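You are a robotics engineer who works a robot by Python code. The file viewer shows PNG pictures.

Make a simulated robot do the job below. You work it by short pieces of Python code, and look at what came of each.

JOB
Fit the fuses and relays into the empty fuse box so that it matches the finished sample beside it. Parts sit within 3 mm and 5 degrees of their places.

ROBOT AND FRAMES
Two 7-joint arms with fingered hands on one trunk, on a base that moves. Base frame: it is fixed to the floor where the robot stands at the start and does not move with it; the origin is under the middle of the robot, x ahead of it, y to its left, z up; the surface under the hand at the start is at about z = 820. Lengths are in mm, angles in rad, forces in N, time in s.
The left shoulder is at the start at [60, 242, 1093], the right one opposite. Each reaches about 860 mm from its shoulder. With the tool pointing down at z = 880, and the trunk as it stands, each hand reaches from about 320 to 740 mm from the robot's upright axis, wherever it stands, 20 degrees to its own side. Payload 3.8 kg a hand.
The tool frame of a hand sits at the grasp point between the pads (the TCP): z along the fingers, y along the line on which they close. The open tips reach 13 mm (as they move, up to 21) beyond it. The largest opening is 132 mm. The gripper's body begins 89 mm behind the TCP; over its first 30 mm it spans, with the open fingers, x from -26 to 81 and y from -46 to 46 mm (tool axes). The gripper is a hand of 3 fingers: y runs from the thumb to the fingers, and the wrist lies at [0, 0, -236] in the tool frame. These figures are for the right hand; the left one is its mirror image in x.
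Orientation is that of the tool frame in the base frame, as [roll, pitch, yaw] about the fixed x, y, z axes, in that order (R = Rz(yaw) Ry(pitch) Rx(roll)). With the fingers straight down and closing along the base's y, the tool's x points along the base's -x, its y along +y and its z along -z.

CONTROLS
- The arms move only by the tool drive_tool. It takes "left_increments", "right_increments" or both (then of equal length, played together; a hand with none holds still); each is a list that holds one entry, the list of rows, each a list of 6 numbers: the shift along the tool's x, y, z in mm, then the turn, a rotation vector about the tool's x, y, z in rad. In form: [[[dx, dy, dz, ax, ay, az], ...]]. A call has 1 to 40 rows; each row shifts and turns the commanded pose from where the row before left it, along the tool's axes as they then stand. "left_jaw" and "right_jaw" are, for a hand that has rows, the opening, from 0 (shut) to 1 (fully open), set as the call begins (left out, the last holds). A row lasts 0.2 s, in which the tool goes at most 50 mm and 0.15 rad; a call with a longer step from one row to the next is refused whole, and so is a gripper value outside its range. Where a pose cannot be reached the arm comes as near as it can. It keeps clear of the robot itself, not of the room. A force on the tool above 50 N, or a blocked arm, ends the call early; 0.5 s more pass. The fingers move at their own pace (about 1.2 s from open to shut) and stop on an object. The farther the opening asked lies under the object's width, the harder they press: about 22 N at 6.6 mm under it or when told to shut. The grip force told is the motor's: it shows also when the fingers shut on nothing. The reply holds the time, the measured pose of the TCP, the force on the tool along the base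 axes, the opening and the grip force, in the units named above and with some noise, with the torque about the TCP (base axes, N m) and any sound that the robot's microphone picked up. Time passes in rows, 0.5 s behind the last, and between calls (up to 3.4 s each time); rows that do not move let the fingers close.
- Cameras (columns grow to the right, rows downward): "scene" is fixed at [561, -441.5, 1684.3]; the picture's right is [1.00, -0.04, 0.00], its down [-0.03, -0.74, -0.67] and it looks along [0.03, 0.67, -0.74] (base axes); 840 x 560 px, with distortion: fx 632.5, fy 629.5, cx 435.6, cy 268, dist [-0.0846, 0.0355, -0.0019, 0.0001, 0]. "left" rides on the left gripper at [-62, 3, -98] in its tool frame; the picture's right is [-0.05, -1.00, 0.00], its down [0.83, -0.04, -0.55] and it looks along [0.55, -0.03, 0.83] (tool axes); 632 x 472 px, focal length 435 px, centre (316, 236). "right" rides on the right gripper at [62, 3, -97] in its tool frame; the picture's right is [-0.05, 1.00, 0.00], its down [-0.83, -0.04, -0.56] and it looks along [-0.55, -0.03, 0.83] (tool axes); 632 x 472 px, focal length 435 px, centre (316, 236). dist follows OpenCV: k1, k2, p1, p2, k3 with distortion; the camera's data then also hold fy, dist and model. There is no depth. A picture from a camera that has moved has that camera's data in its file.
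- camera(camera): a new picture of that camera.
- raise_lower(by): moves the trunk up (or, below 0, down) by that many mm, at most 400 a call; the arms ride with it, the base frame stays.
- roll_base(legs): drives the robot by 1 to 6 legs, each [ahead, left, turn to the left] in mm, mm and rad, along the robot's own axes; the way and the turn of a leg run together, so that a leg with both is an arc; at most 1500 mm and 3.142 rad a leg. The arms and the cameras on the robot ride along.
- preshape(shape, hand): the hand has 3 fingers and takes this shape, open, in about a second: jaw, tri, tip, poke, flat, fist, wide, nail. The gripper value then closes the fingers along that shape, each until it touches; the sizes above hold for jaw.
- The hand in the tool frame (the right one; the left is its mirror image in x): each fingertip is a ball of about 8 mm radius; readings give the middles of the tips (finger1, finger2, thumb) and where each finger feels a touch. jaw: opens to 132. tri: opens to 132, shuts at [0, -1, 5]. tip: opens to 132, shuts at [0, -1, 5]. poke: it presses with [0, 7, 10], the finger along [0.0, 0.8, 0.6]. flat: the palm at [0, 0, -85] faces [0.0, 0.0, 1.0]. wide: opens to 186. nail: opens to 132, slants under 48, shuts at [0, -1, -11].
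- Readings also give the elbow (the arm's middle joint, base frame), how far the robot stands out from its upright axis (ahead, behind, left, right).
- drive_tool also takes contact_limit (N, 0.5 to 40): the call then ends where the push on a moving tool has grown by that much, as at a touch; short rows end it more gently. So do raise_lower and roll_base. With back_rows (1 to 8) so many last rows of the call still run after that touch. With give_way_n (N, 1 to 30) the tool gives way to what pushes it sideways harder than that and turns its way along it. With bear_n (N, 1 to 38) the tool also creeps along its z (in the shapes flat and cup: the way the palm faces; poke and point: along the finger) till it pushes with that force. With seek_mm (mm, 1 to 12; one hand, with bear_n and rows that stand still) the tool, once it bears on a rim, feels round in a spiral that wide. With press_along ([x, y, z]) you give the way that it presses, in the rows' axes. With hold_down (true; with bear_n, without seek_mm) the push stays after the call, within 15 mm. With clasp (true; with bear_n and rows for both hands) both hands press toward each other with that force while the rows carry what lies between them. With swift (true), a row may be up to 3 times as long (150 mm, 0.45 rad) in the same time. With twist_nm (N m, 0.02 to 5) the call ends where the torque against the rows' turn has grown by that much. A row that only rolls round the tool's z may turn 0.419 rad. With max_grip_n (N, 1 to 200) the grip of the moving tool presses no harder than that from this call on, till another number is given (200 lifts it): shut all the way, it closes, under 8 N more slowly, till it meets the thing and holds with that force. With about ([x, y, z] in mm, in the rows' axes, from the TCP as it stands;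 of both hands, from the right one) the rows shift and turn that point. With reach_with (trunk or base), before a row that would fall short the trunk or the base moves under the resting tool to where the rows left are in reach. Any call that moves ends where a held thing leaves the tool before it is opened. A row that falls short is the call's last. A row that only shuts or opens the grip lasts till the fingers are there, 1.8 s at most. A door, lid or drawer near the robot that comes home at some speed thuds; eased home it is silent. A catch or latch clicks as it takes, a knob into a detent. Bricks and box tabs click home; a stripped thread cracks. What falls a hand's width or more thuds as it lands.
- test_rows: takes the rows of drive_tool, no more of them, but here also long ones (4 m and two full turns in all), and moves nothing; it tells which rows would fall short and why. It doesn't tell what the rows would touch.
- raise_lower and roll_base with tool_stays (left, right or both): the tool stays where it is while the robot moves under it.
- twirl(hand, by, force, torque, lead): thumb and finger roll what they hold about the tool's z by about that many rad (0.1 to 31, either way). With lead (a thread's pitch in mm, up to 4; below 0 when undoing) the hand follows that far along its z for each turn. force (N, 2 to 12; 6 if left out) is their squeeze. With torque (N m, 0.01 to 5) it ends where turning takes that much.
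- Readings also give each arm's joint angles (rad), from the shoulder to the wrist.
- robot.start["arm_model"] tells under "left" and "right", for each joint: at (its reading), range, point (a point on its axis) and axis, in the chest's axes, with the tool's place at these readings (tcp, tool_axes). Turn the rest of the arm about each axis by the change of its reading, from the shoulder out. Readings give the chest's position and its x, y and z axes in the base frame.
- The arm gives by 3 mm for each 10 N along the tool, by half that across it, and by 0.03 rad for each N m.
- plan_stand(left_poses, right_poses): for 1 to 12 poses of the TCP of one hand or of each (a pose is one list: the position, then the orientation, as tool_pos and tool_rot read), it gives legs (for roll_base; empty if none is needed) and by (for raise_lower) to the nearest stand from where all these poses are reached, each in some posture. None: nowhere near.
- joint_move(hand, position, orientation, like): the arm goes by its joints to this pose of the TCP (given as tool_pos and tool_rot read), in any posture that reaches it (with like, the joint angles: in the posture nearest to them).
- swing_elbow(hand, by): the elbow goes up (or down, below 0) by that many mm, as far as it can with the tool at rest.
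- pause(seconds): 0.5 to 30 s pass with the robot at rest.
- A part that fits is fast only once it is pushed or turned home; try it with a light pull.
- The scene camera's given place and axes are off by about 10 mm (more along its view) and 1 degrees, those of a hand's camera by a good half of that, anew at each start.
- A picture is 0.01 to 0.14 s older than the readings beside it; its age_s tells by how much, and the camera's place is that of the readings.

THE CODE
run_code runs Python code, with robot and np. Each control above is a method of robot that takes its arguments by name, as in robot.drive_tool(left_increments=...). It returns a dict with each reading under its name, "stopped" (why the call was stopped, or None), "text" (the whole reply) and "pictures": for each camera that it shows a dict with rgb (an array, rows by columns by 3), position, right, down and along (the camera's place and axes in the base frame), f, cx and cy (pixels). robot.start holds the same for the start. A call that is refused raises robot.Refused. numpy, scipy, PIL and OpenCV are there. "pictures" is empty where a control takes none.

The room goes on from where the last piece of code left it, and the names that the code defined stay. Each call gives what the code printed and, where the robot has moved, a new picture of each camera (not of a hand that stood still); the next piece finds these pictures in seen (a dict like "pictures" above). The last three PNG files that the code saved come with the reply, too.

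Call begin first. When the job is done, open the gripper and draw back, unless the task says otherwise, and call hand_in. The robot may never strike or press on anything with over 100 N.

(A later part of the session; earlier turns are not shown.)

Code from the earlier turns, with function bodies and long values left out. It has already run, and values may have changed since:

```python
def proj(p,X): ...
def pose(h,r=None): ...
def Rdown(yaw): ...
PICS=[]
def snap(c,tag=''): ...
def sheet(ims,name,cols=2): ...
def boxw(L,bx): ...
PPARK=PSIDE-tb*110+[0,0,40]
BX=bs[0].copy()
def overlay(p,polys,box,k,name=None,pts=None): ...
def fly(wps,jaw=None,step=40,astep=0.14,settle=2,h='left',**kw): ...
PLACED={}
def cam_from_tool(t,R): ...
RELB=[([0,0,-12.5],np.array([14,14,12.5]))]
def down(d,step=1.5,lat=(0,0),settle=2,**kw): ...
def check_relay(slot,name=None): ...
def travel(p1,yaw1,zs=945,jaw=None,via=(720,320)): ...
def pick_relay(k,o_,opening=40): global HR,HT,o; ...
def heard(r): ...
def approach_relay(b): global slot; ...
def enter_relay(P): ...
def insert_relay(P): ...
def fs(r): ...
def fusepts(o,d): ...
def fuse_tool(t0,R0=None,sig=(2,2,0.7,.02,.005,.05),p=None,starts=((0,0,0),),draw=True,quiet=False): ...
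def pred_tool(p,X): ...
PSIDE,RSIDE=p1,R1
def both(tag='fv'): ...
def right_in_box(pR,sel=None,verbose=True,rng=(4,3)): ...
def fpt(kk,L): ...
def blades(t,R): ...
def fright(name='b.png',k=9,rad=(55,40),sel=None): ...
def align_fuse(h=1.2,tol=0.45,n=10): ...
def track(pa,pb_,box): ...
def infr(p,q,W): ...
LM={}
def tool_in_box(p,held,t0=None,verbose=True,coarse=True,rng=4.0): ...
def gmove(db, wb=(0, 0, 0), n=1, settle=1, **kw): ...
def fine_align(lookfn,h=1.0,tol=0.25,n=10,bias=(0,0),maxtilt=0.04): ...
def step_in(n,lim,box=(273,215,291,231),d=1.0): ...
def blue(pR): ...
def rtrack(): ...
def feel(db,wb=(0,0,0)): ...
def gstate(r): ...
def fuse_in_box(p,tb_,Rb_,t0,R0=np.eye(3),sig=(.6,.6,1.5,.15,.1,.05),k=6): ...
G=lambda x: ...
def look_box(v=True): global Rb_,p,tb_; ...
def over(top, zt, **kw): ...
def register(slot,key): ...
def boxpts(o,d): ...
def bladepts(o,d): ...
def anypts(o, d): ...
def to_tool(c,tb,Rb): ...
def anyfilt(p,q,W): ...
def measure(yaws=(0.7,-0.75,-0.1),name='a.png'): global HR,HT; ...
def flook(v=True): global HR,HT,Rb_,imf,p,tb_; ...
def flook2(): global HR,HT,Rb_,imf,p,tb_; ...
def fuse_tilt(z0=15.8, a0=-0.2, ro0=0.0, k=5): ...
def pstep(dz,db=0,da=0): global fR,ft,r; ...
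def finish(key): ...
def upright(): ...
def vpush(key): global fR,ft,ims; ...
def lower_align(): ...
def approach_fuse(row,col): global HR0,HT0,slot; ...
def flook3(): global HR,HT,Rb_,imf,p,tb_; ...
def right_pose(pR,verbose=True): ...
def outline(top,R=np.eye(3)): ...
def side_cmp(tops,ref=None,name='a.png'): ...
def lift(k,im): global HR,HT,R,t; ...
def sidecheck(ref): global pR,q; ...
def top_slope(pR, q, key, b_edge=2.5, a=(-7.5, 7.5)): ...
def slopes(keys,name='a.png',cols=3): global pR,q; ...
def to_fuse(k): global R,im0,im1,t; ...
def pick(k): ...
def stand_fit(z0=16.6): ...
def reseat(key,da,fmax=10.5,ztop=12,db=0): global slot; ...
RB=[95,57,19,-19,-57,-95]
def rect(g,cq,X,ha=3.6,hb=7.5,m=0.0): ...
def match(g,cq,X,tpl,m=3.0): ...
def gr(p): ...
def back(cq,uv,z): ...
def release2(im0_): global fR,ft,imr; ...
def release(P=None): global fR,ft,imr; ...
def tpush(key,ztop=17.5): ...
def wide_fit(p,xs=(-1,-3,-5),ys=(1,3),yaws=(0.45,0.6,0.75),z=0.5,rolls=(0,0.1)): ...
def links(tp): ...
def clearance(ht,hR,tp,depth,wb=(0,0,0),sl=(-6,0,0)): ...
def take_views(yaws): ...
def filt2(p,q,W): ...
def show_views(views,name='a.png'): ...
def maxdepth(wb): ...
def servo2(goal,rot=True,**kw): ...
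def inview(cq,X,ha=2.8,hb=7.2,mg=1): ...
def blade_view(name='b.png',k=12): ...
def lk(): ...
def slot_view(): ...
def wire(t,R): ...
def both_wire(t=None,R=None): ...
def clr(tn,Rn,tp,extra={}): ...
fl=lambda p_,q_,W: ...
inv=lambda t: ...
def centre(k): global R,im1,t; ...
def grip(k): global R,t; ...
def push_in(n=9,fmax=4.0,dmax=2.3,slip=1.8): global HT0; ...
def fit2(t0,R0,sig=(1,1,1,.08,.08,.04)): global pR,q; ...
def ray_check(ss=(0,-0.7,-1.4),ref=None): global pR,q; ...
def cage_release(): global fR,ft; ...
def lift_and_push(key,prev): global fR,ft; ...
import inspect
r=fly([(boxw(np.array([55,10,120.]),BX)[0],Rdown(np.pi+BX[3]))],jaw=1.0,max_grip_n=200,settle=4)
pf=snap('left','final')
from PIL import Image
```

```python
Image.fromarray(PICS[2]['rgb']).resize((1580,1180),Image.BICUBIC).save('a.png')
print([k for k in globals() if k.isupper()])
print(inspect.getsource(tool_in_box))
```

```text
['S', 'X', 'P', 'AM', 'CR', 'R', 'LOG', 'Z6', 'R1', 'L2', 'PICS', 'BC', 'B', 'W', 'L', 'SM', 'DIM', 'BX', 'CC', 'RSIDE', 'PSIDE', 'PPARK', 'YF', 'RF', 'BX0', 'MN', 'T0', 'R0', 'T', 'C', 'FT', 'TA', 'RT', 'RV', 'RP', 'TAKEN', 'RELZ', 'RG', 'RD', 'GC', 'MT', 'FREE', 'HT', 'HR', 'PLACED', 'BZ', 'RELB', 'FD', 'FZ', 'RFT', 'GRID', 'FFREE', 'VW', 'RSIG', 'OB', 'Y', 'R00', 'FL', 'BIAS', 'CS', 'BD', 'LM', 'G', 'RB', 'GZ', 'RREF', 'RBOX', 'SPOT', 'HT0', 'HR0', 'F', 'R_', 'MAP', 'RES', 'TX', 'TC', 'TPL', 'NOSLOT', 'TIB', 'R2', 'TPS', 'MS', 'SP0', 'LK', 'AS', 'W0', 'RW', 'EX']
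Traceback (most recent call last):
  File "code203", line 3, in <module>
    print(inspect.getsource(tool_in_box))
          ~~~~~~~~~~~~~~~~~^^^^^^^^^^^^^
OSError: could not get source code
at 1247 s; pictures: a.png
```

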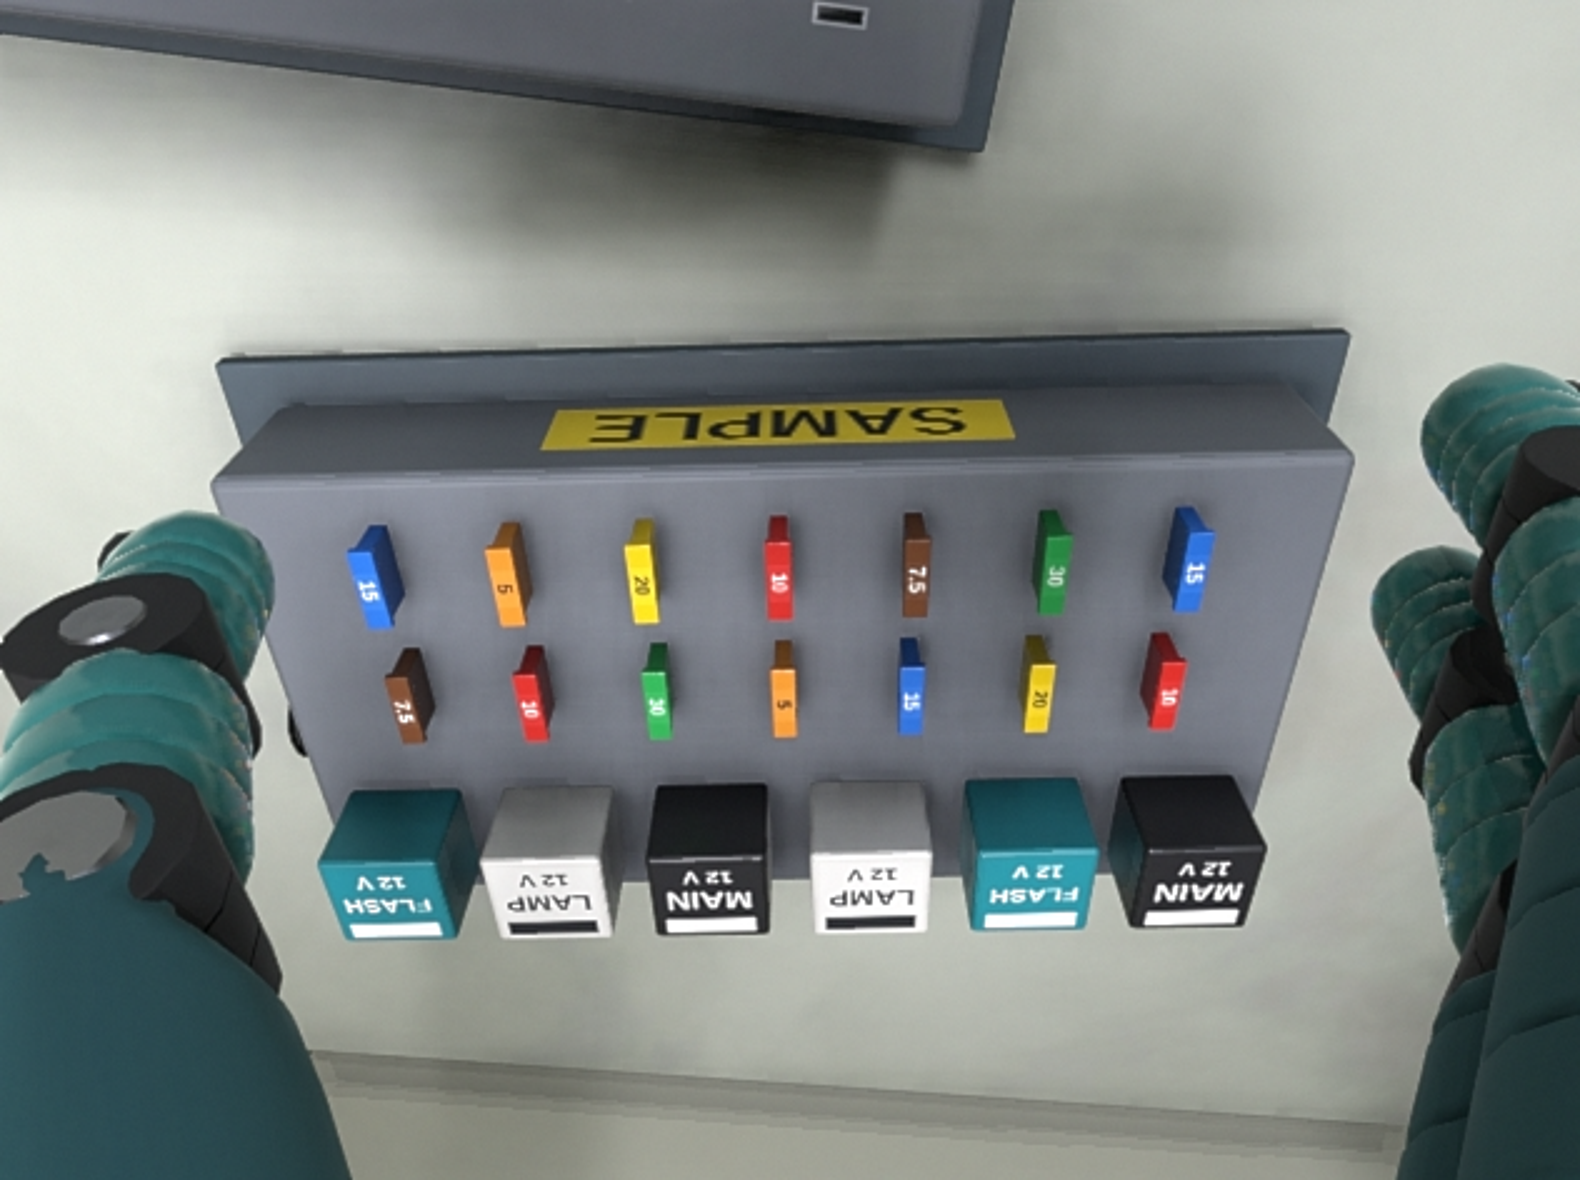

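```python
print('RB',RB,'PLACED',PLACED,'RELB',RELB)
print(pose('right'),pose('left'))
print('PPARK',PPARK,'PSIDE',PSIDE)
```

```text
RB [95, 57, 19, -19, -57, -95] PLACED {'R57': (array([42. , 57. , 12.5]), array([14. , 14. , 12.5])), 'R19': (array([42. , 19. , 12.5]), array([14. , 14. , 12.5])), 'R-95': (array([ 42. , -95. ,  12.5]), array([14. , 14. , 12.5])), 'R95': (array([42. , 95. , 12.5]), array([14. , 14. , 12.5])), 'R-57': (array([ 42. , -57. ,  12.5]), array([14. , 14. , 12.5])), 'R-19': (array([ 42. , -19. ,  12.5]), array([14. , 14. , 12.5])), 'F0_6': (array([-38., -84.,   6.]), array([9.5, 2.5, 6. ])), 'F0_5': (array([-38., -56.,   6.]), array([9.5, 2.5, 6. ])), 'F0_4': (array([-38., -28.,   6.]), array([9.5, 2.5, 6. ])), 'F0_3': (array([-38.,   0.,   6.]), array([9.5, 2.5, 6. ])), 'F0_2': (array([-38.,  28.,   6.]), array([9.5, 2.5, 6. ])), 'F0_1': (array([-38.,  56.,   6.]), array([9.5, 2.5, 6. ])), 'F0_0': (array([-38.,  84.,   6.]), array([9.5, 2.5, 6. ])), 'F1_6': (array([ -6., -84.,   6.]), array([9.5, 2.5, 6. ])), 'F1_5': (array([ -6., -56.,   6.]), array([9.5, 2.5, 6. ])), 'F1_4': (array([ -6., -28.,   6.]), array([9.5, 2.5, 6. ])), 'F1_3': (array([-6.,  0.,  6.]), array([9.5, 2.5, 6. ])), 'F1_2': (array([-6., 28.,  6.]), array([9.5, 2.5, 6. ])), 'F1_1': (array([-6., 56.,  6.]), array([9.5, 2.5, 6. ])), 'F1_0': (array([-6., 84.,  6.]), array([9.5, 2.5, 6. ]))} RELB [([0, 0, -12.5], array([14. , 14. , 12.5]))]
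(array([463.6, -24.8, 903.5]), array([[-0.31, -0.91,  0.27],
       [-0.68,  0.42,  0.6 ],
       [-0.66, -0.  , -0.75]])) (array([616.9, 120.9, 986.2]), array([[-0.98,  0.21,  0.  ],
       [ 0.21,  0.98,  0.01],
       [ 0.  ,  0.01, -1.  ]]))
PPARK [ 455.16 -226.74  976.03] PSIDE [464.3  -24.43 901.58]
at 1247 s; pictures: none, as the robot has not moved
```

```python
for bb,pair in [(76,(95,57)),(0,(19,-19)),(-60,(-57,-95))]:
    r=fly([(boxw(np.array([50,bb,75.]),BX)[0],Rdown(np.pi+BX[3]))],settle=4)
    for b_ in pair:
        print(b_,end='');
        try: check_relay(np.array([42,b_,0.]))
        except Exception as e: print('err',e)
fs(r)
```

```text
95  tool in box [46.04 74.52 74.48] vs read [-0.86 -0.88  0.49] drot [ 1.2  2.9 -1. ] slots 0 / 0 text 2 edges 410 0.24
err rect() takes from 3 to 6 positional arguments but 7 were given
57  tool in box [45.97 74.59 74.43] vs read [-0.92 -0.8   0.44] drot [ 0.5  2.7 -0.3] slots 0 / 0 text 2 edges 410 0.24
err rect() takes from 3 to 6 positional arguments but 7 were given
19  tool in box [49.81 -0.13 72.61] vs read [-0.27 -0.92  0.09] drot [-0.8 -1.9  1. ] slots 0 / 0 text 0 edges 667 0.21
err rect() takes from 3 to 6 positional arguments but 7 were given
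-19  tool in box [49.81 -0.12 72.61] vs read [-0.27 -0.92  0.09] drot [-0.9 -1.9  1. ] slots 0 / 0 text 0 edges 667 0.22
err rect() takes from 3 to 6 positional arguments but 7 were given
-57  tool in box [ 49.12 -59.92  73.28] vs read [-0.06 -0.86 -0.3 ] drot [-1.1  1.1  0.2] slots 0 / 0 text 0 edges 546 0.18
err rect() takes from 3 to 6 positional arguments but 7 were given
-95  tool in box [ 49.21 -59.88  73.41] vs read [ 0.03 -0.82 -0.18] drot [-1.6  1.1  0.6] slots 0 / 0 text 0 edges 546 0.17
err rect() takes from 3 to 6 positional arguments but 7 were given
   t 1251.3 pos [595.5, 53.6, 940.1] F [-0.18, -0.06, 0.13] T [0.01, 0.02, 0.03] w 131.3 g 0.0  []
at 1251 s; pictures: scene, left
```

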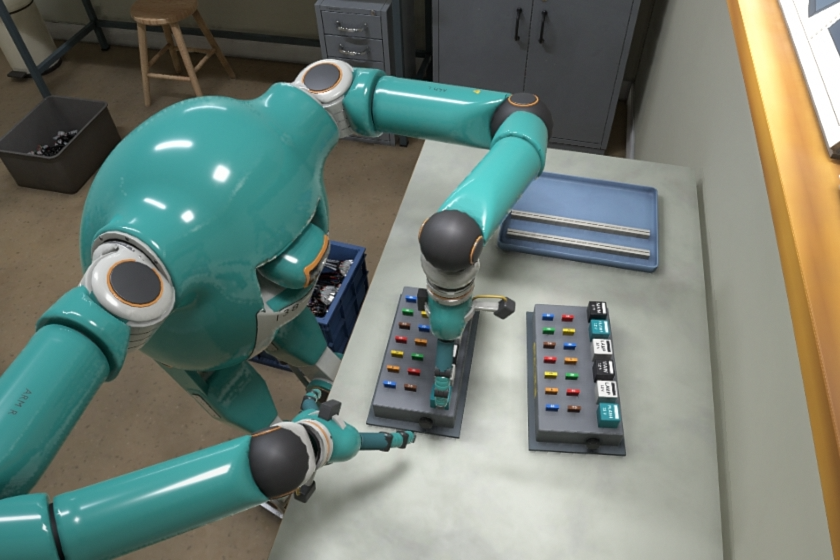

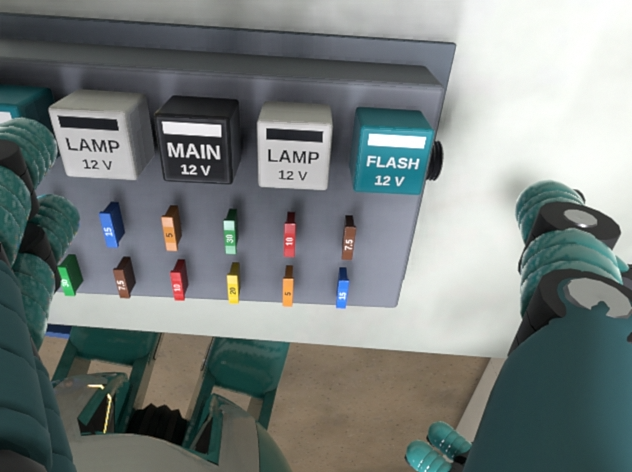

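```python
chk=[p_ for p_ in PICS if p_['tag']=='chk'][-6:]
ims=[]
for p_,b_ in zip(chk,RB):
    t_,R_2,n=tool_in_box(p_,(None,None,None),verbose=False);cq=cam_from_tool(t_,R_2)
    c3=np.array([42,b_,0.])
    sq=lambda z:c3+np.array([[-14,-14,z],[14,-14,z],[14,14,z],[-14,14,z],[-14,-14,z]])
    m=[(proj(cq,sq(25)),(255,0,255)),(proj(cq,sq(0)[1:3]),(255,255,0))]
    c=proj(cq,c3+[4,0,18])[0].round()
    ims.append(overlay(p_,m,(c[0]-60,c[1]-60,c[0]+60,c[1]+60),5))
sheet(ims,'a.png',3)
pR=snap('right','side');q=right_pose(pR)
m=[]
for b_ in RB:
    c3=np.array([42,b_,0.])
    m+=[(proj(q,c3+np.array([[-14,-14,25],[14,-14,25],[14,14,25],[-14,14,25],[-14,-14,25]])),(255,0,255))]
c=proj(q,np.array([42,-30,12.]))[0].round()
sheet([G(overlay(pR,m,(c[0]-110,c[1]-60,c[0]+110,c[1]+60),7)[::-1,::-1])],'b.png',1)
```

```text
right shift [-0.19 -0.19] [0.06 0.06] 2 / 4
at 1251 s; pictures: a.png, b.png
```

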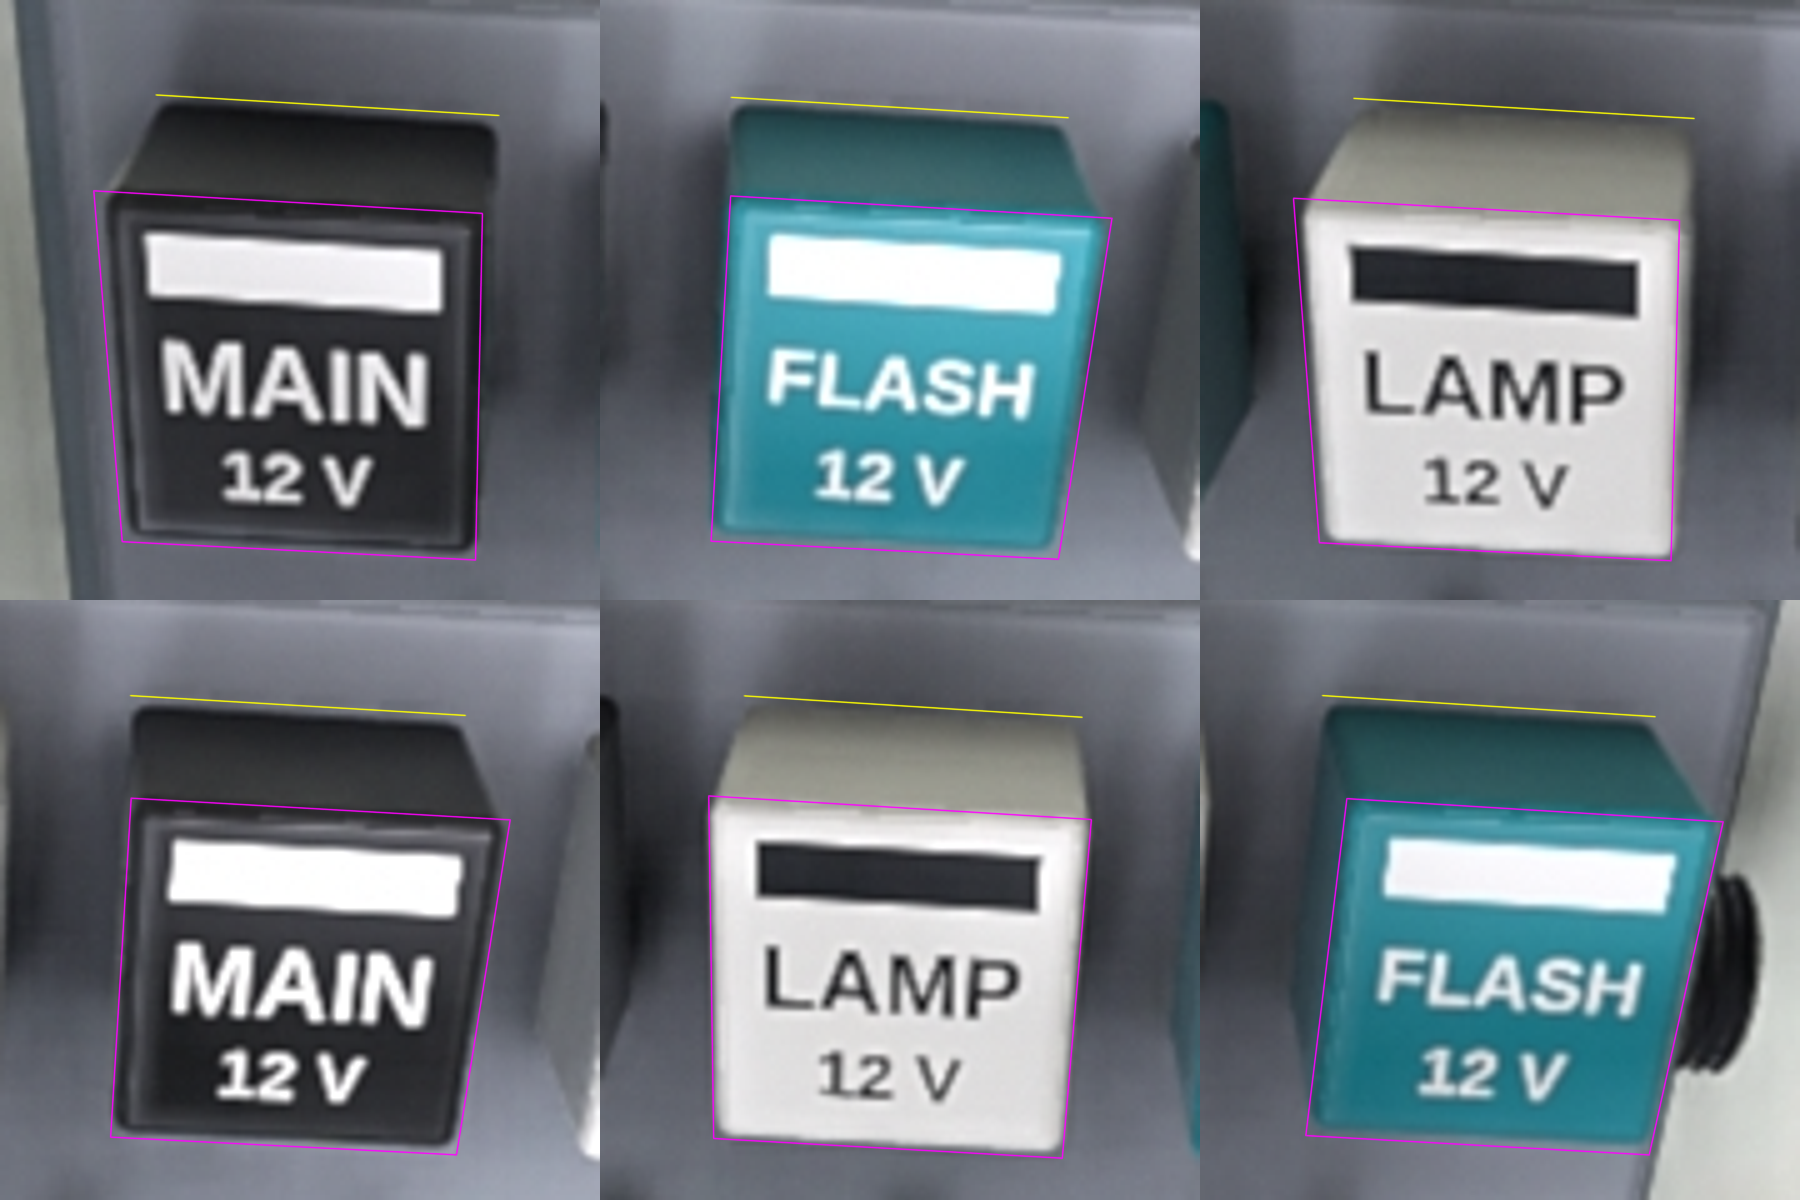

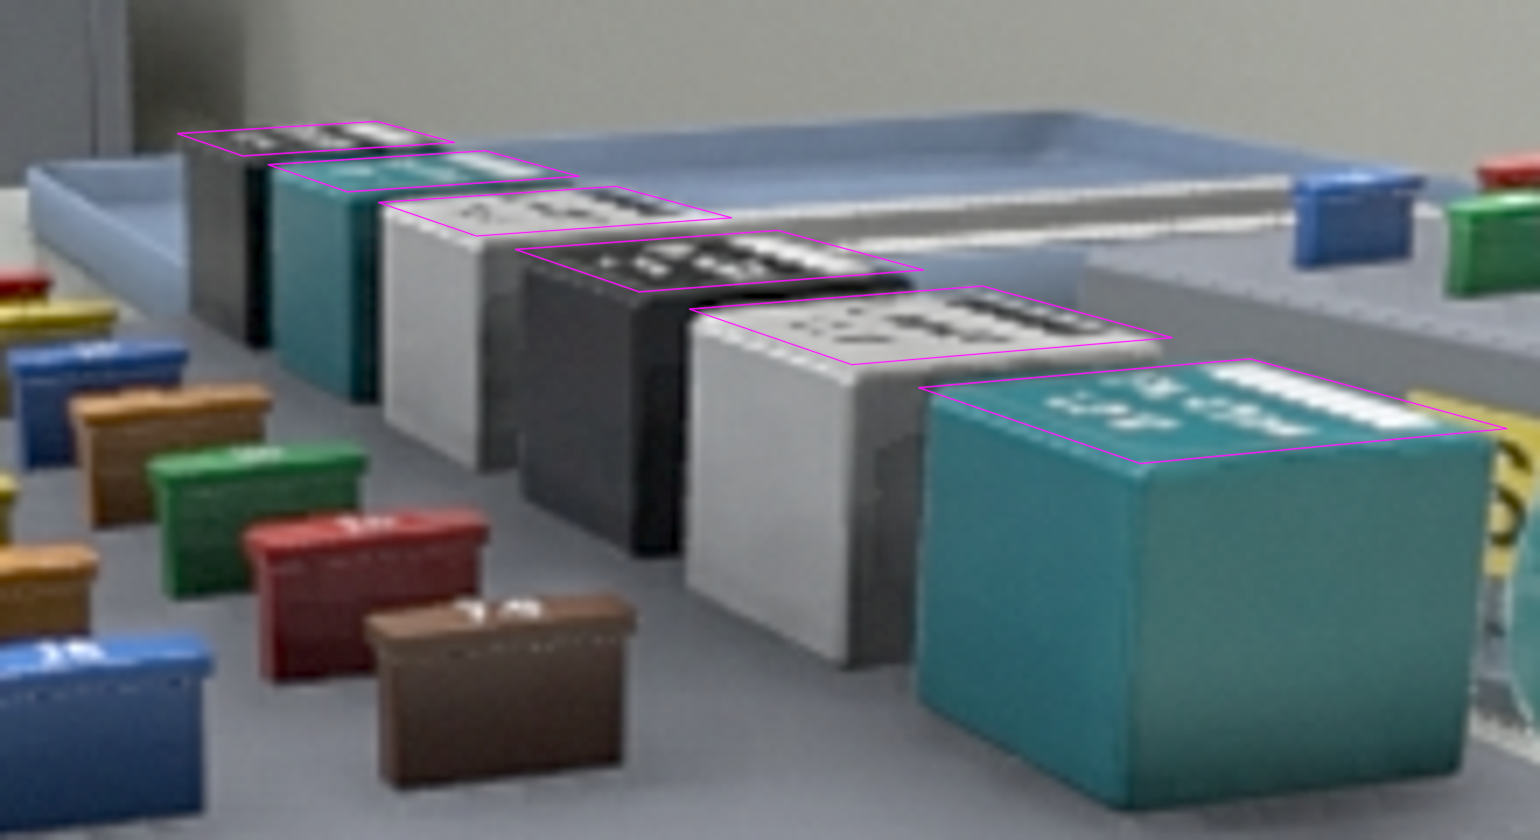

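```python
r=fly([(np.array([595,70,1020.]),Rdown(np.pi+BX[3])),(np.array([590,400,1040.]),Rdown(np.pi+BX[3]))],jaw=1.0,settle=3);fs(r)
pr,Rr=pose('right')
r=fly([(pr+np.array([-10,-40,60.]),Rr),(np.array([440,-200,1020.]),Rr)],h='right',step=25,settle=3)
print(r['text'])
```

```text
t 1254.5 pos [591.5, 401.8, 1040.5] F [0.2, 0.03, -0.15] T [0.04, -0.01, 0.02] w 131.3 g 0.1  []
time: 1257.0
left_tool_pos: [591.5, 401.8, 1040.6]
left_tool_rot: [-3.137, -0.003, 2.937]
left_ft_force: [0.9, 0.1, 0.1]
left_mean force: [-0.34, -0.18, -0.09]
left_wrist_torque: [0.01, 0.02, -0.02]
left_grip_width: 131.3
left_grasp_force: 0.0
left_shape: jaw
left_fingertips: [[-11.1, 74.3, 5.3], [11.9, 72.4, 5.3], [-0.1, -74.9, 4.9]]
left_joint angles: [1.747, 1.936, -0.623, 2.519, -0.817, 1.7, -0.099]
left_elbow: [603.0, 698.3, 1218.7]
right_tool_pos: [442.0, -201.0, 1018.8]
right_tool_rot: [-3.141, 0.719, -1.999]
right_ft_force: [0.9, 1.0, 0.2]
right_mean force: [0.14, -0.41, -0.08]
right_wrist_torque: [-0.01, 0.03, 0.0]
right_grip_width: 131.9
right_grasp_force: 0.0
right_shape: jaw
right_fingertips: [[12.2, 73.7, 4.5], [-11.1, 73.8, 5.2], [0.1, -74.5, 4.5]]
right_joint angles: [1.395, 1.901, -0.934, 1.775, 2.574, -1.408, -2.986]
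right_elbow: [92.6, -254.6, 1196.5]
right joints allow a turn about the tool's z of: [5.934, 0.0]
trunk travel left (down, up): [-401.0, 80.0]
robot x, y, heading: [235.3, 285.2, -0.508]
stands out: [501.0, 280.0, 606.0, 612.0]
chest position: [265.1, 268.5, 1101.7]
chest axes: [[0.8001, -0.4459, -0.4012], [0.4869, 0.8735, 0.0], [0.3504, -0.1953, 0.916]]
at 1257 s; pictures: scene, right, left
```

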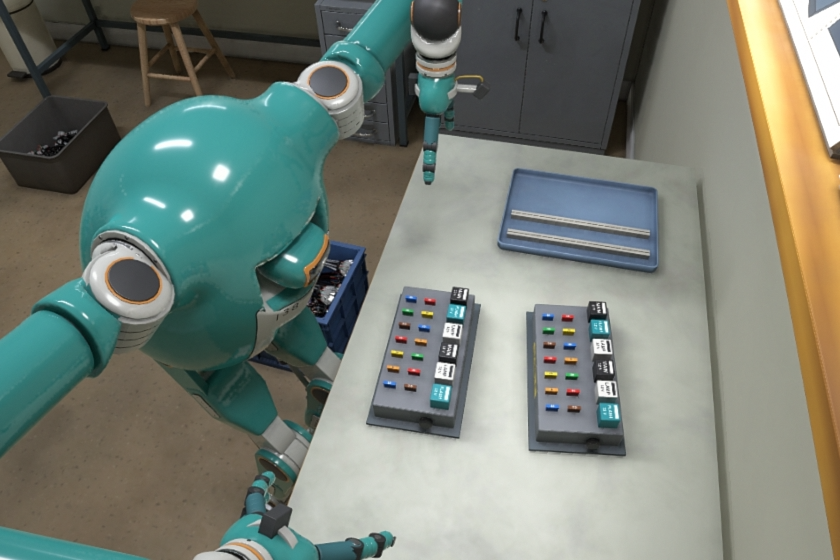

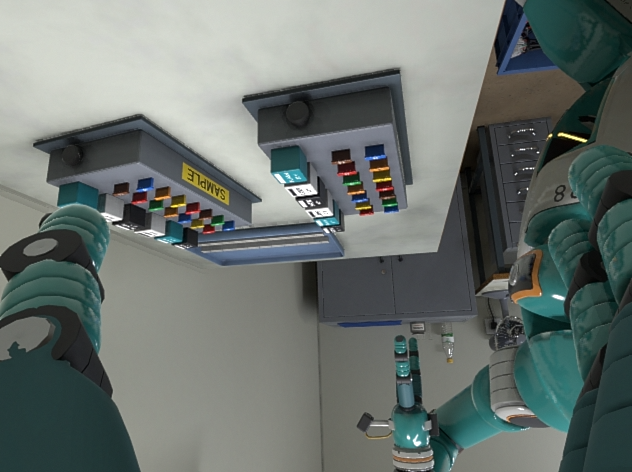

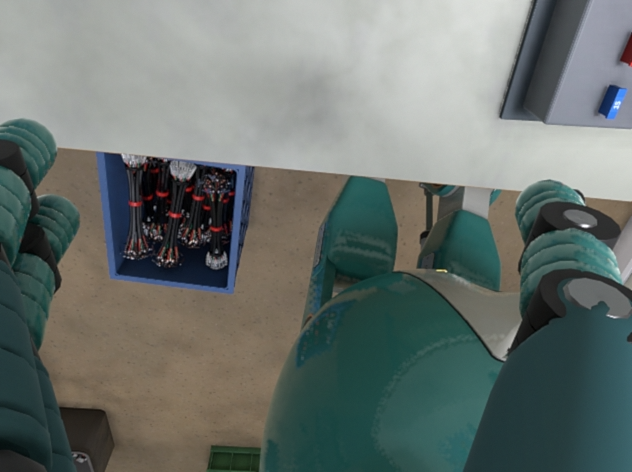

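```python
robot.pause(seconds=2)
ps=snap('scene','end')
s0=robot.start['pictures']['scene']['rgb']
a=Image.fromarray(s0).crop((330,130,720,480)).resize((936,840),Image.BICUBIC)
b=Image.fromarray(ps['rgb']).crop((330,130,720,480)).resize((936,840),Image.BICUBIC)
o=Image.new('RGB',(1872,840));o.paste(a,(0,0));o.paste(b,(936,0));o.save('a.png')
o=Image.new('RGB',(1680,560));o.paste(Image.fromarray(s0),(0,0));o.paste(Image.fromarray(ps['rgb']),(840,0));o.save('b.png')
```

```text
at 1259 s; pictures: scene, a.png, b.png
```

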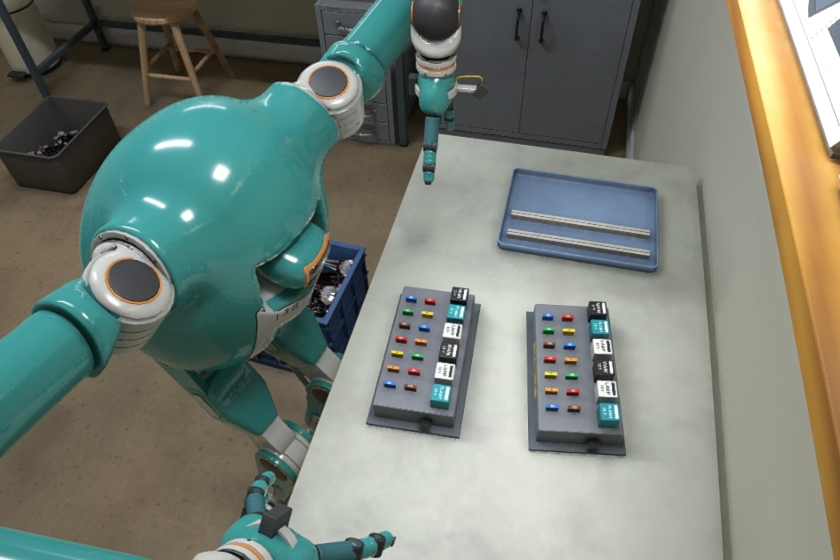

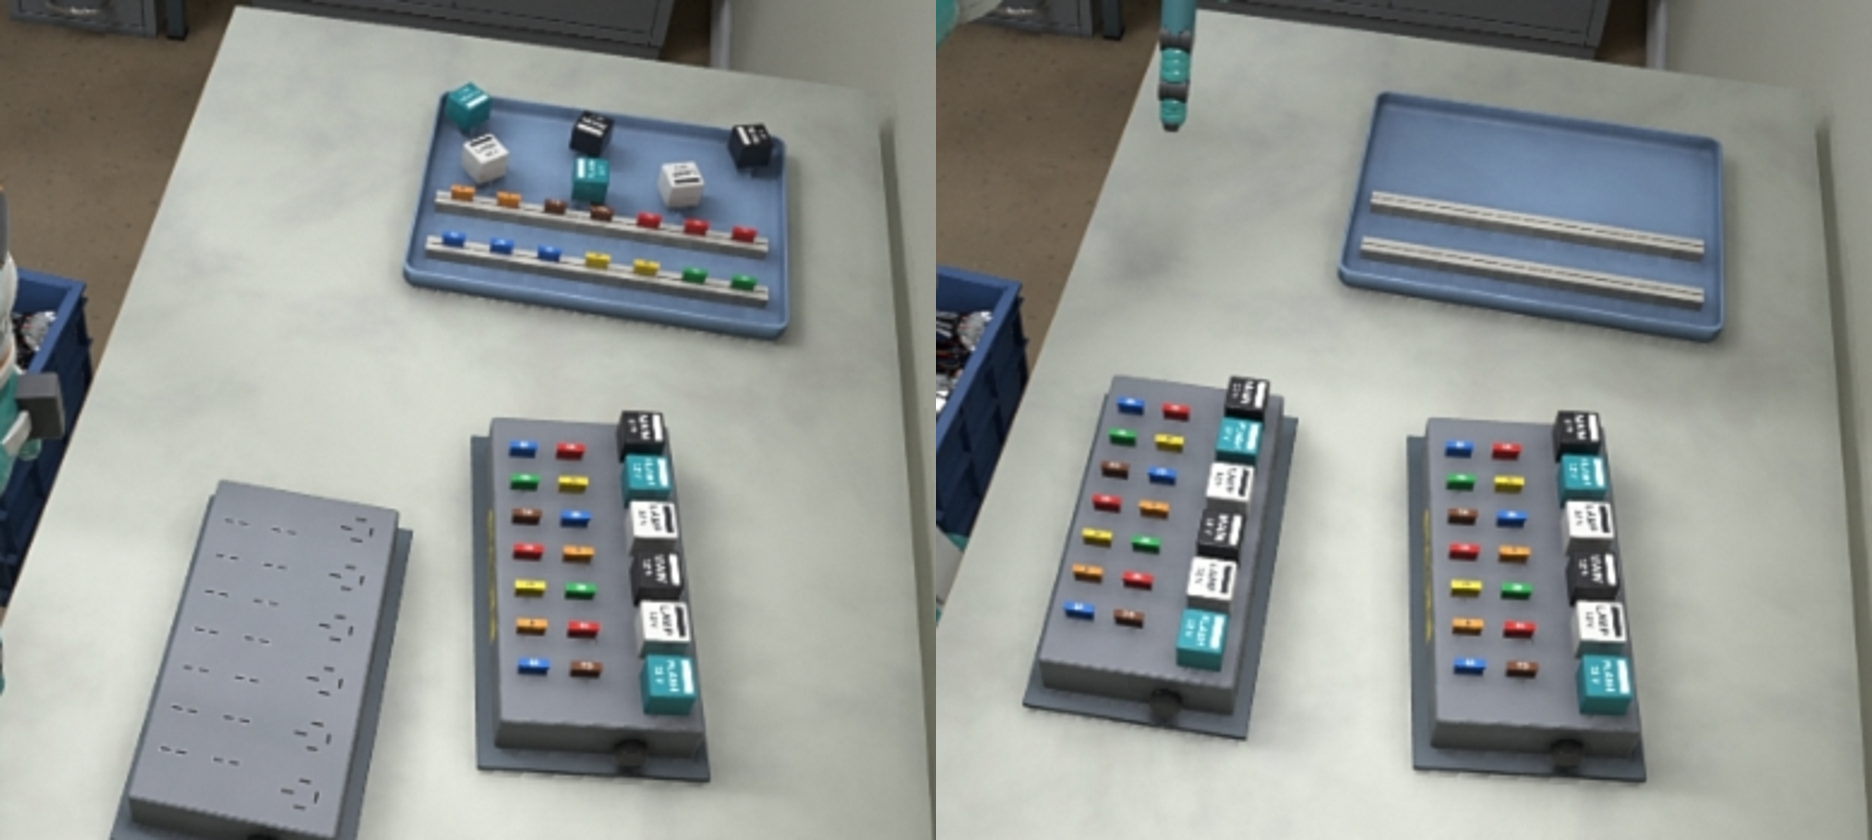

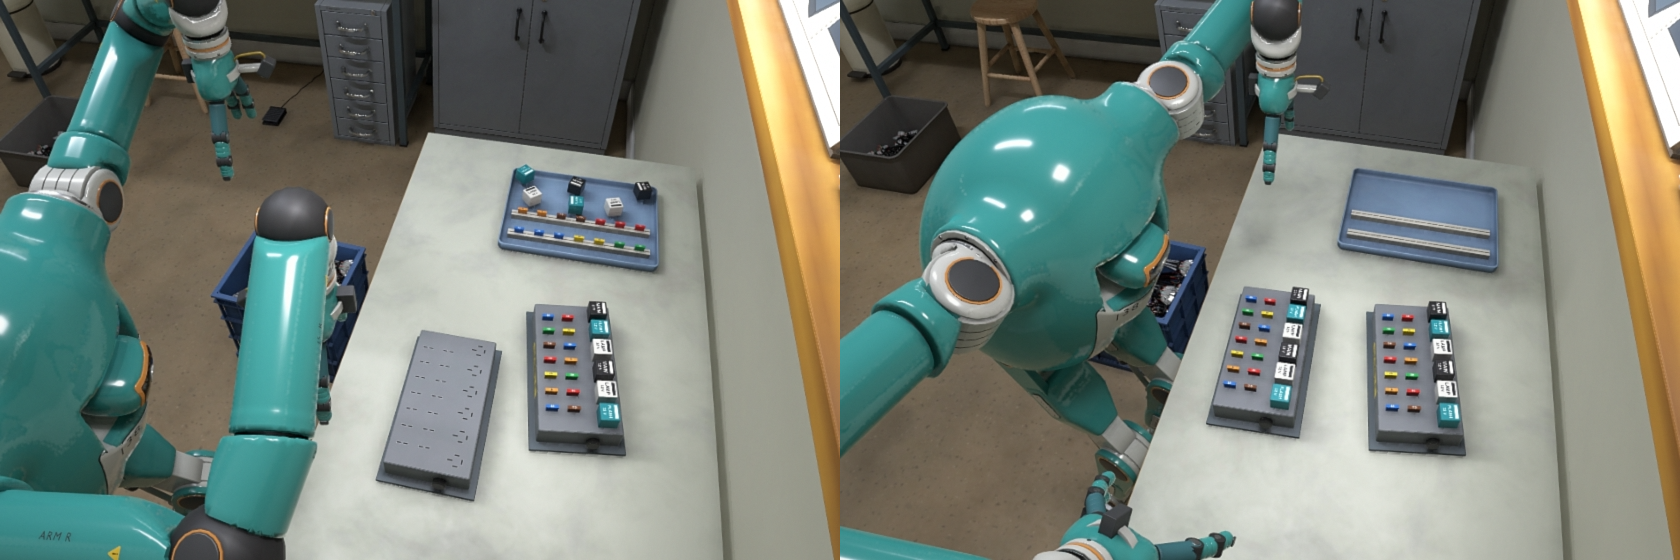

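Request:
hand_in()

```text
Handed in.
```

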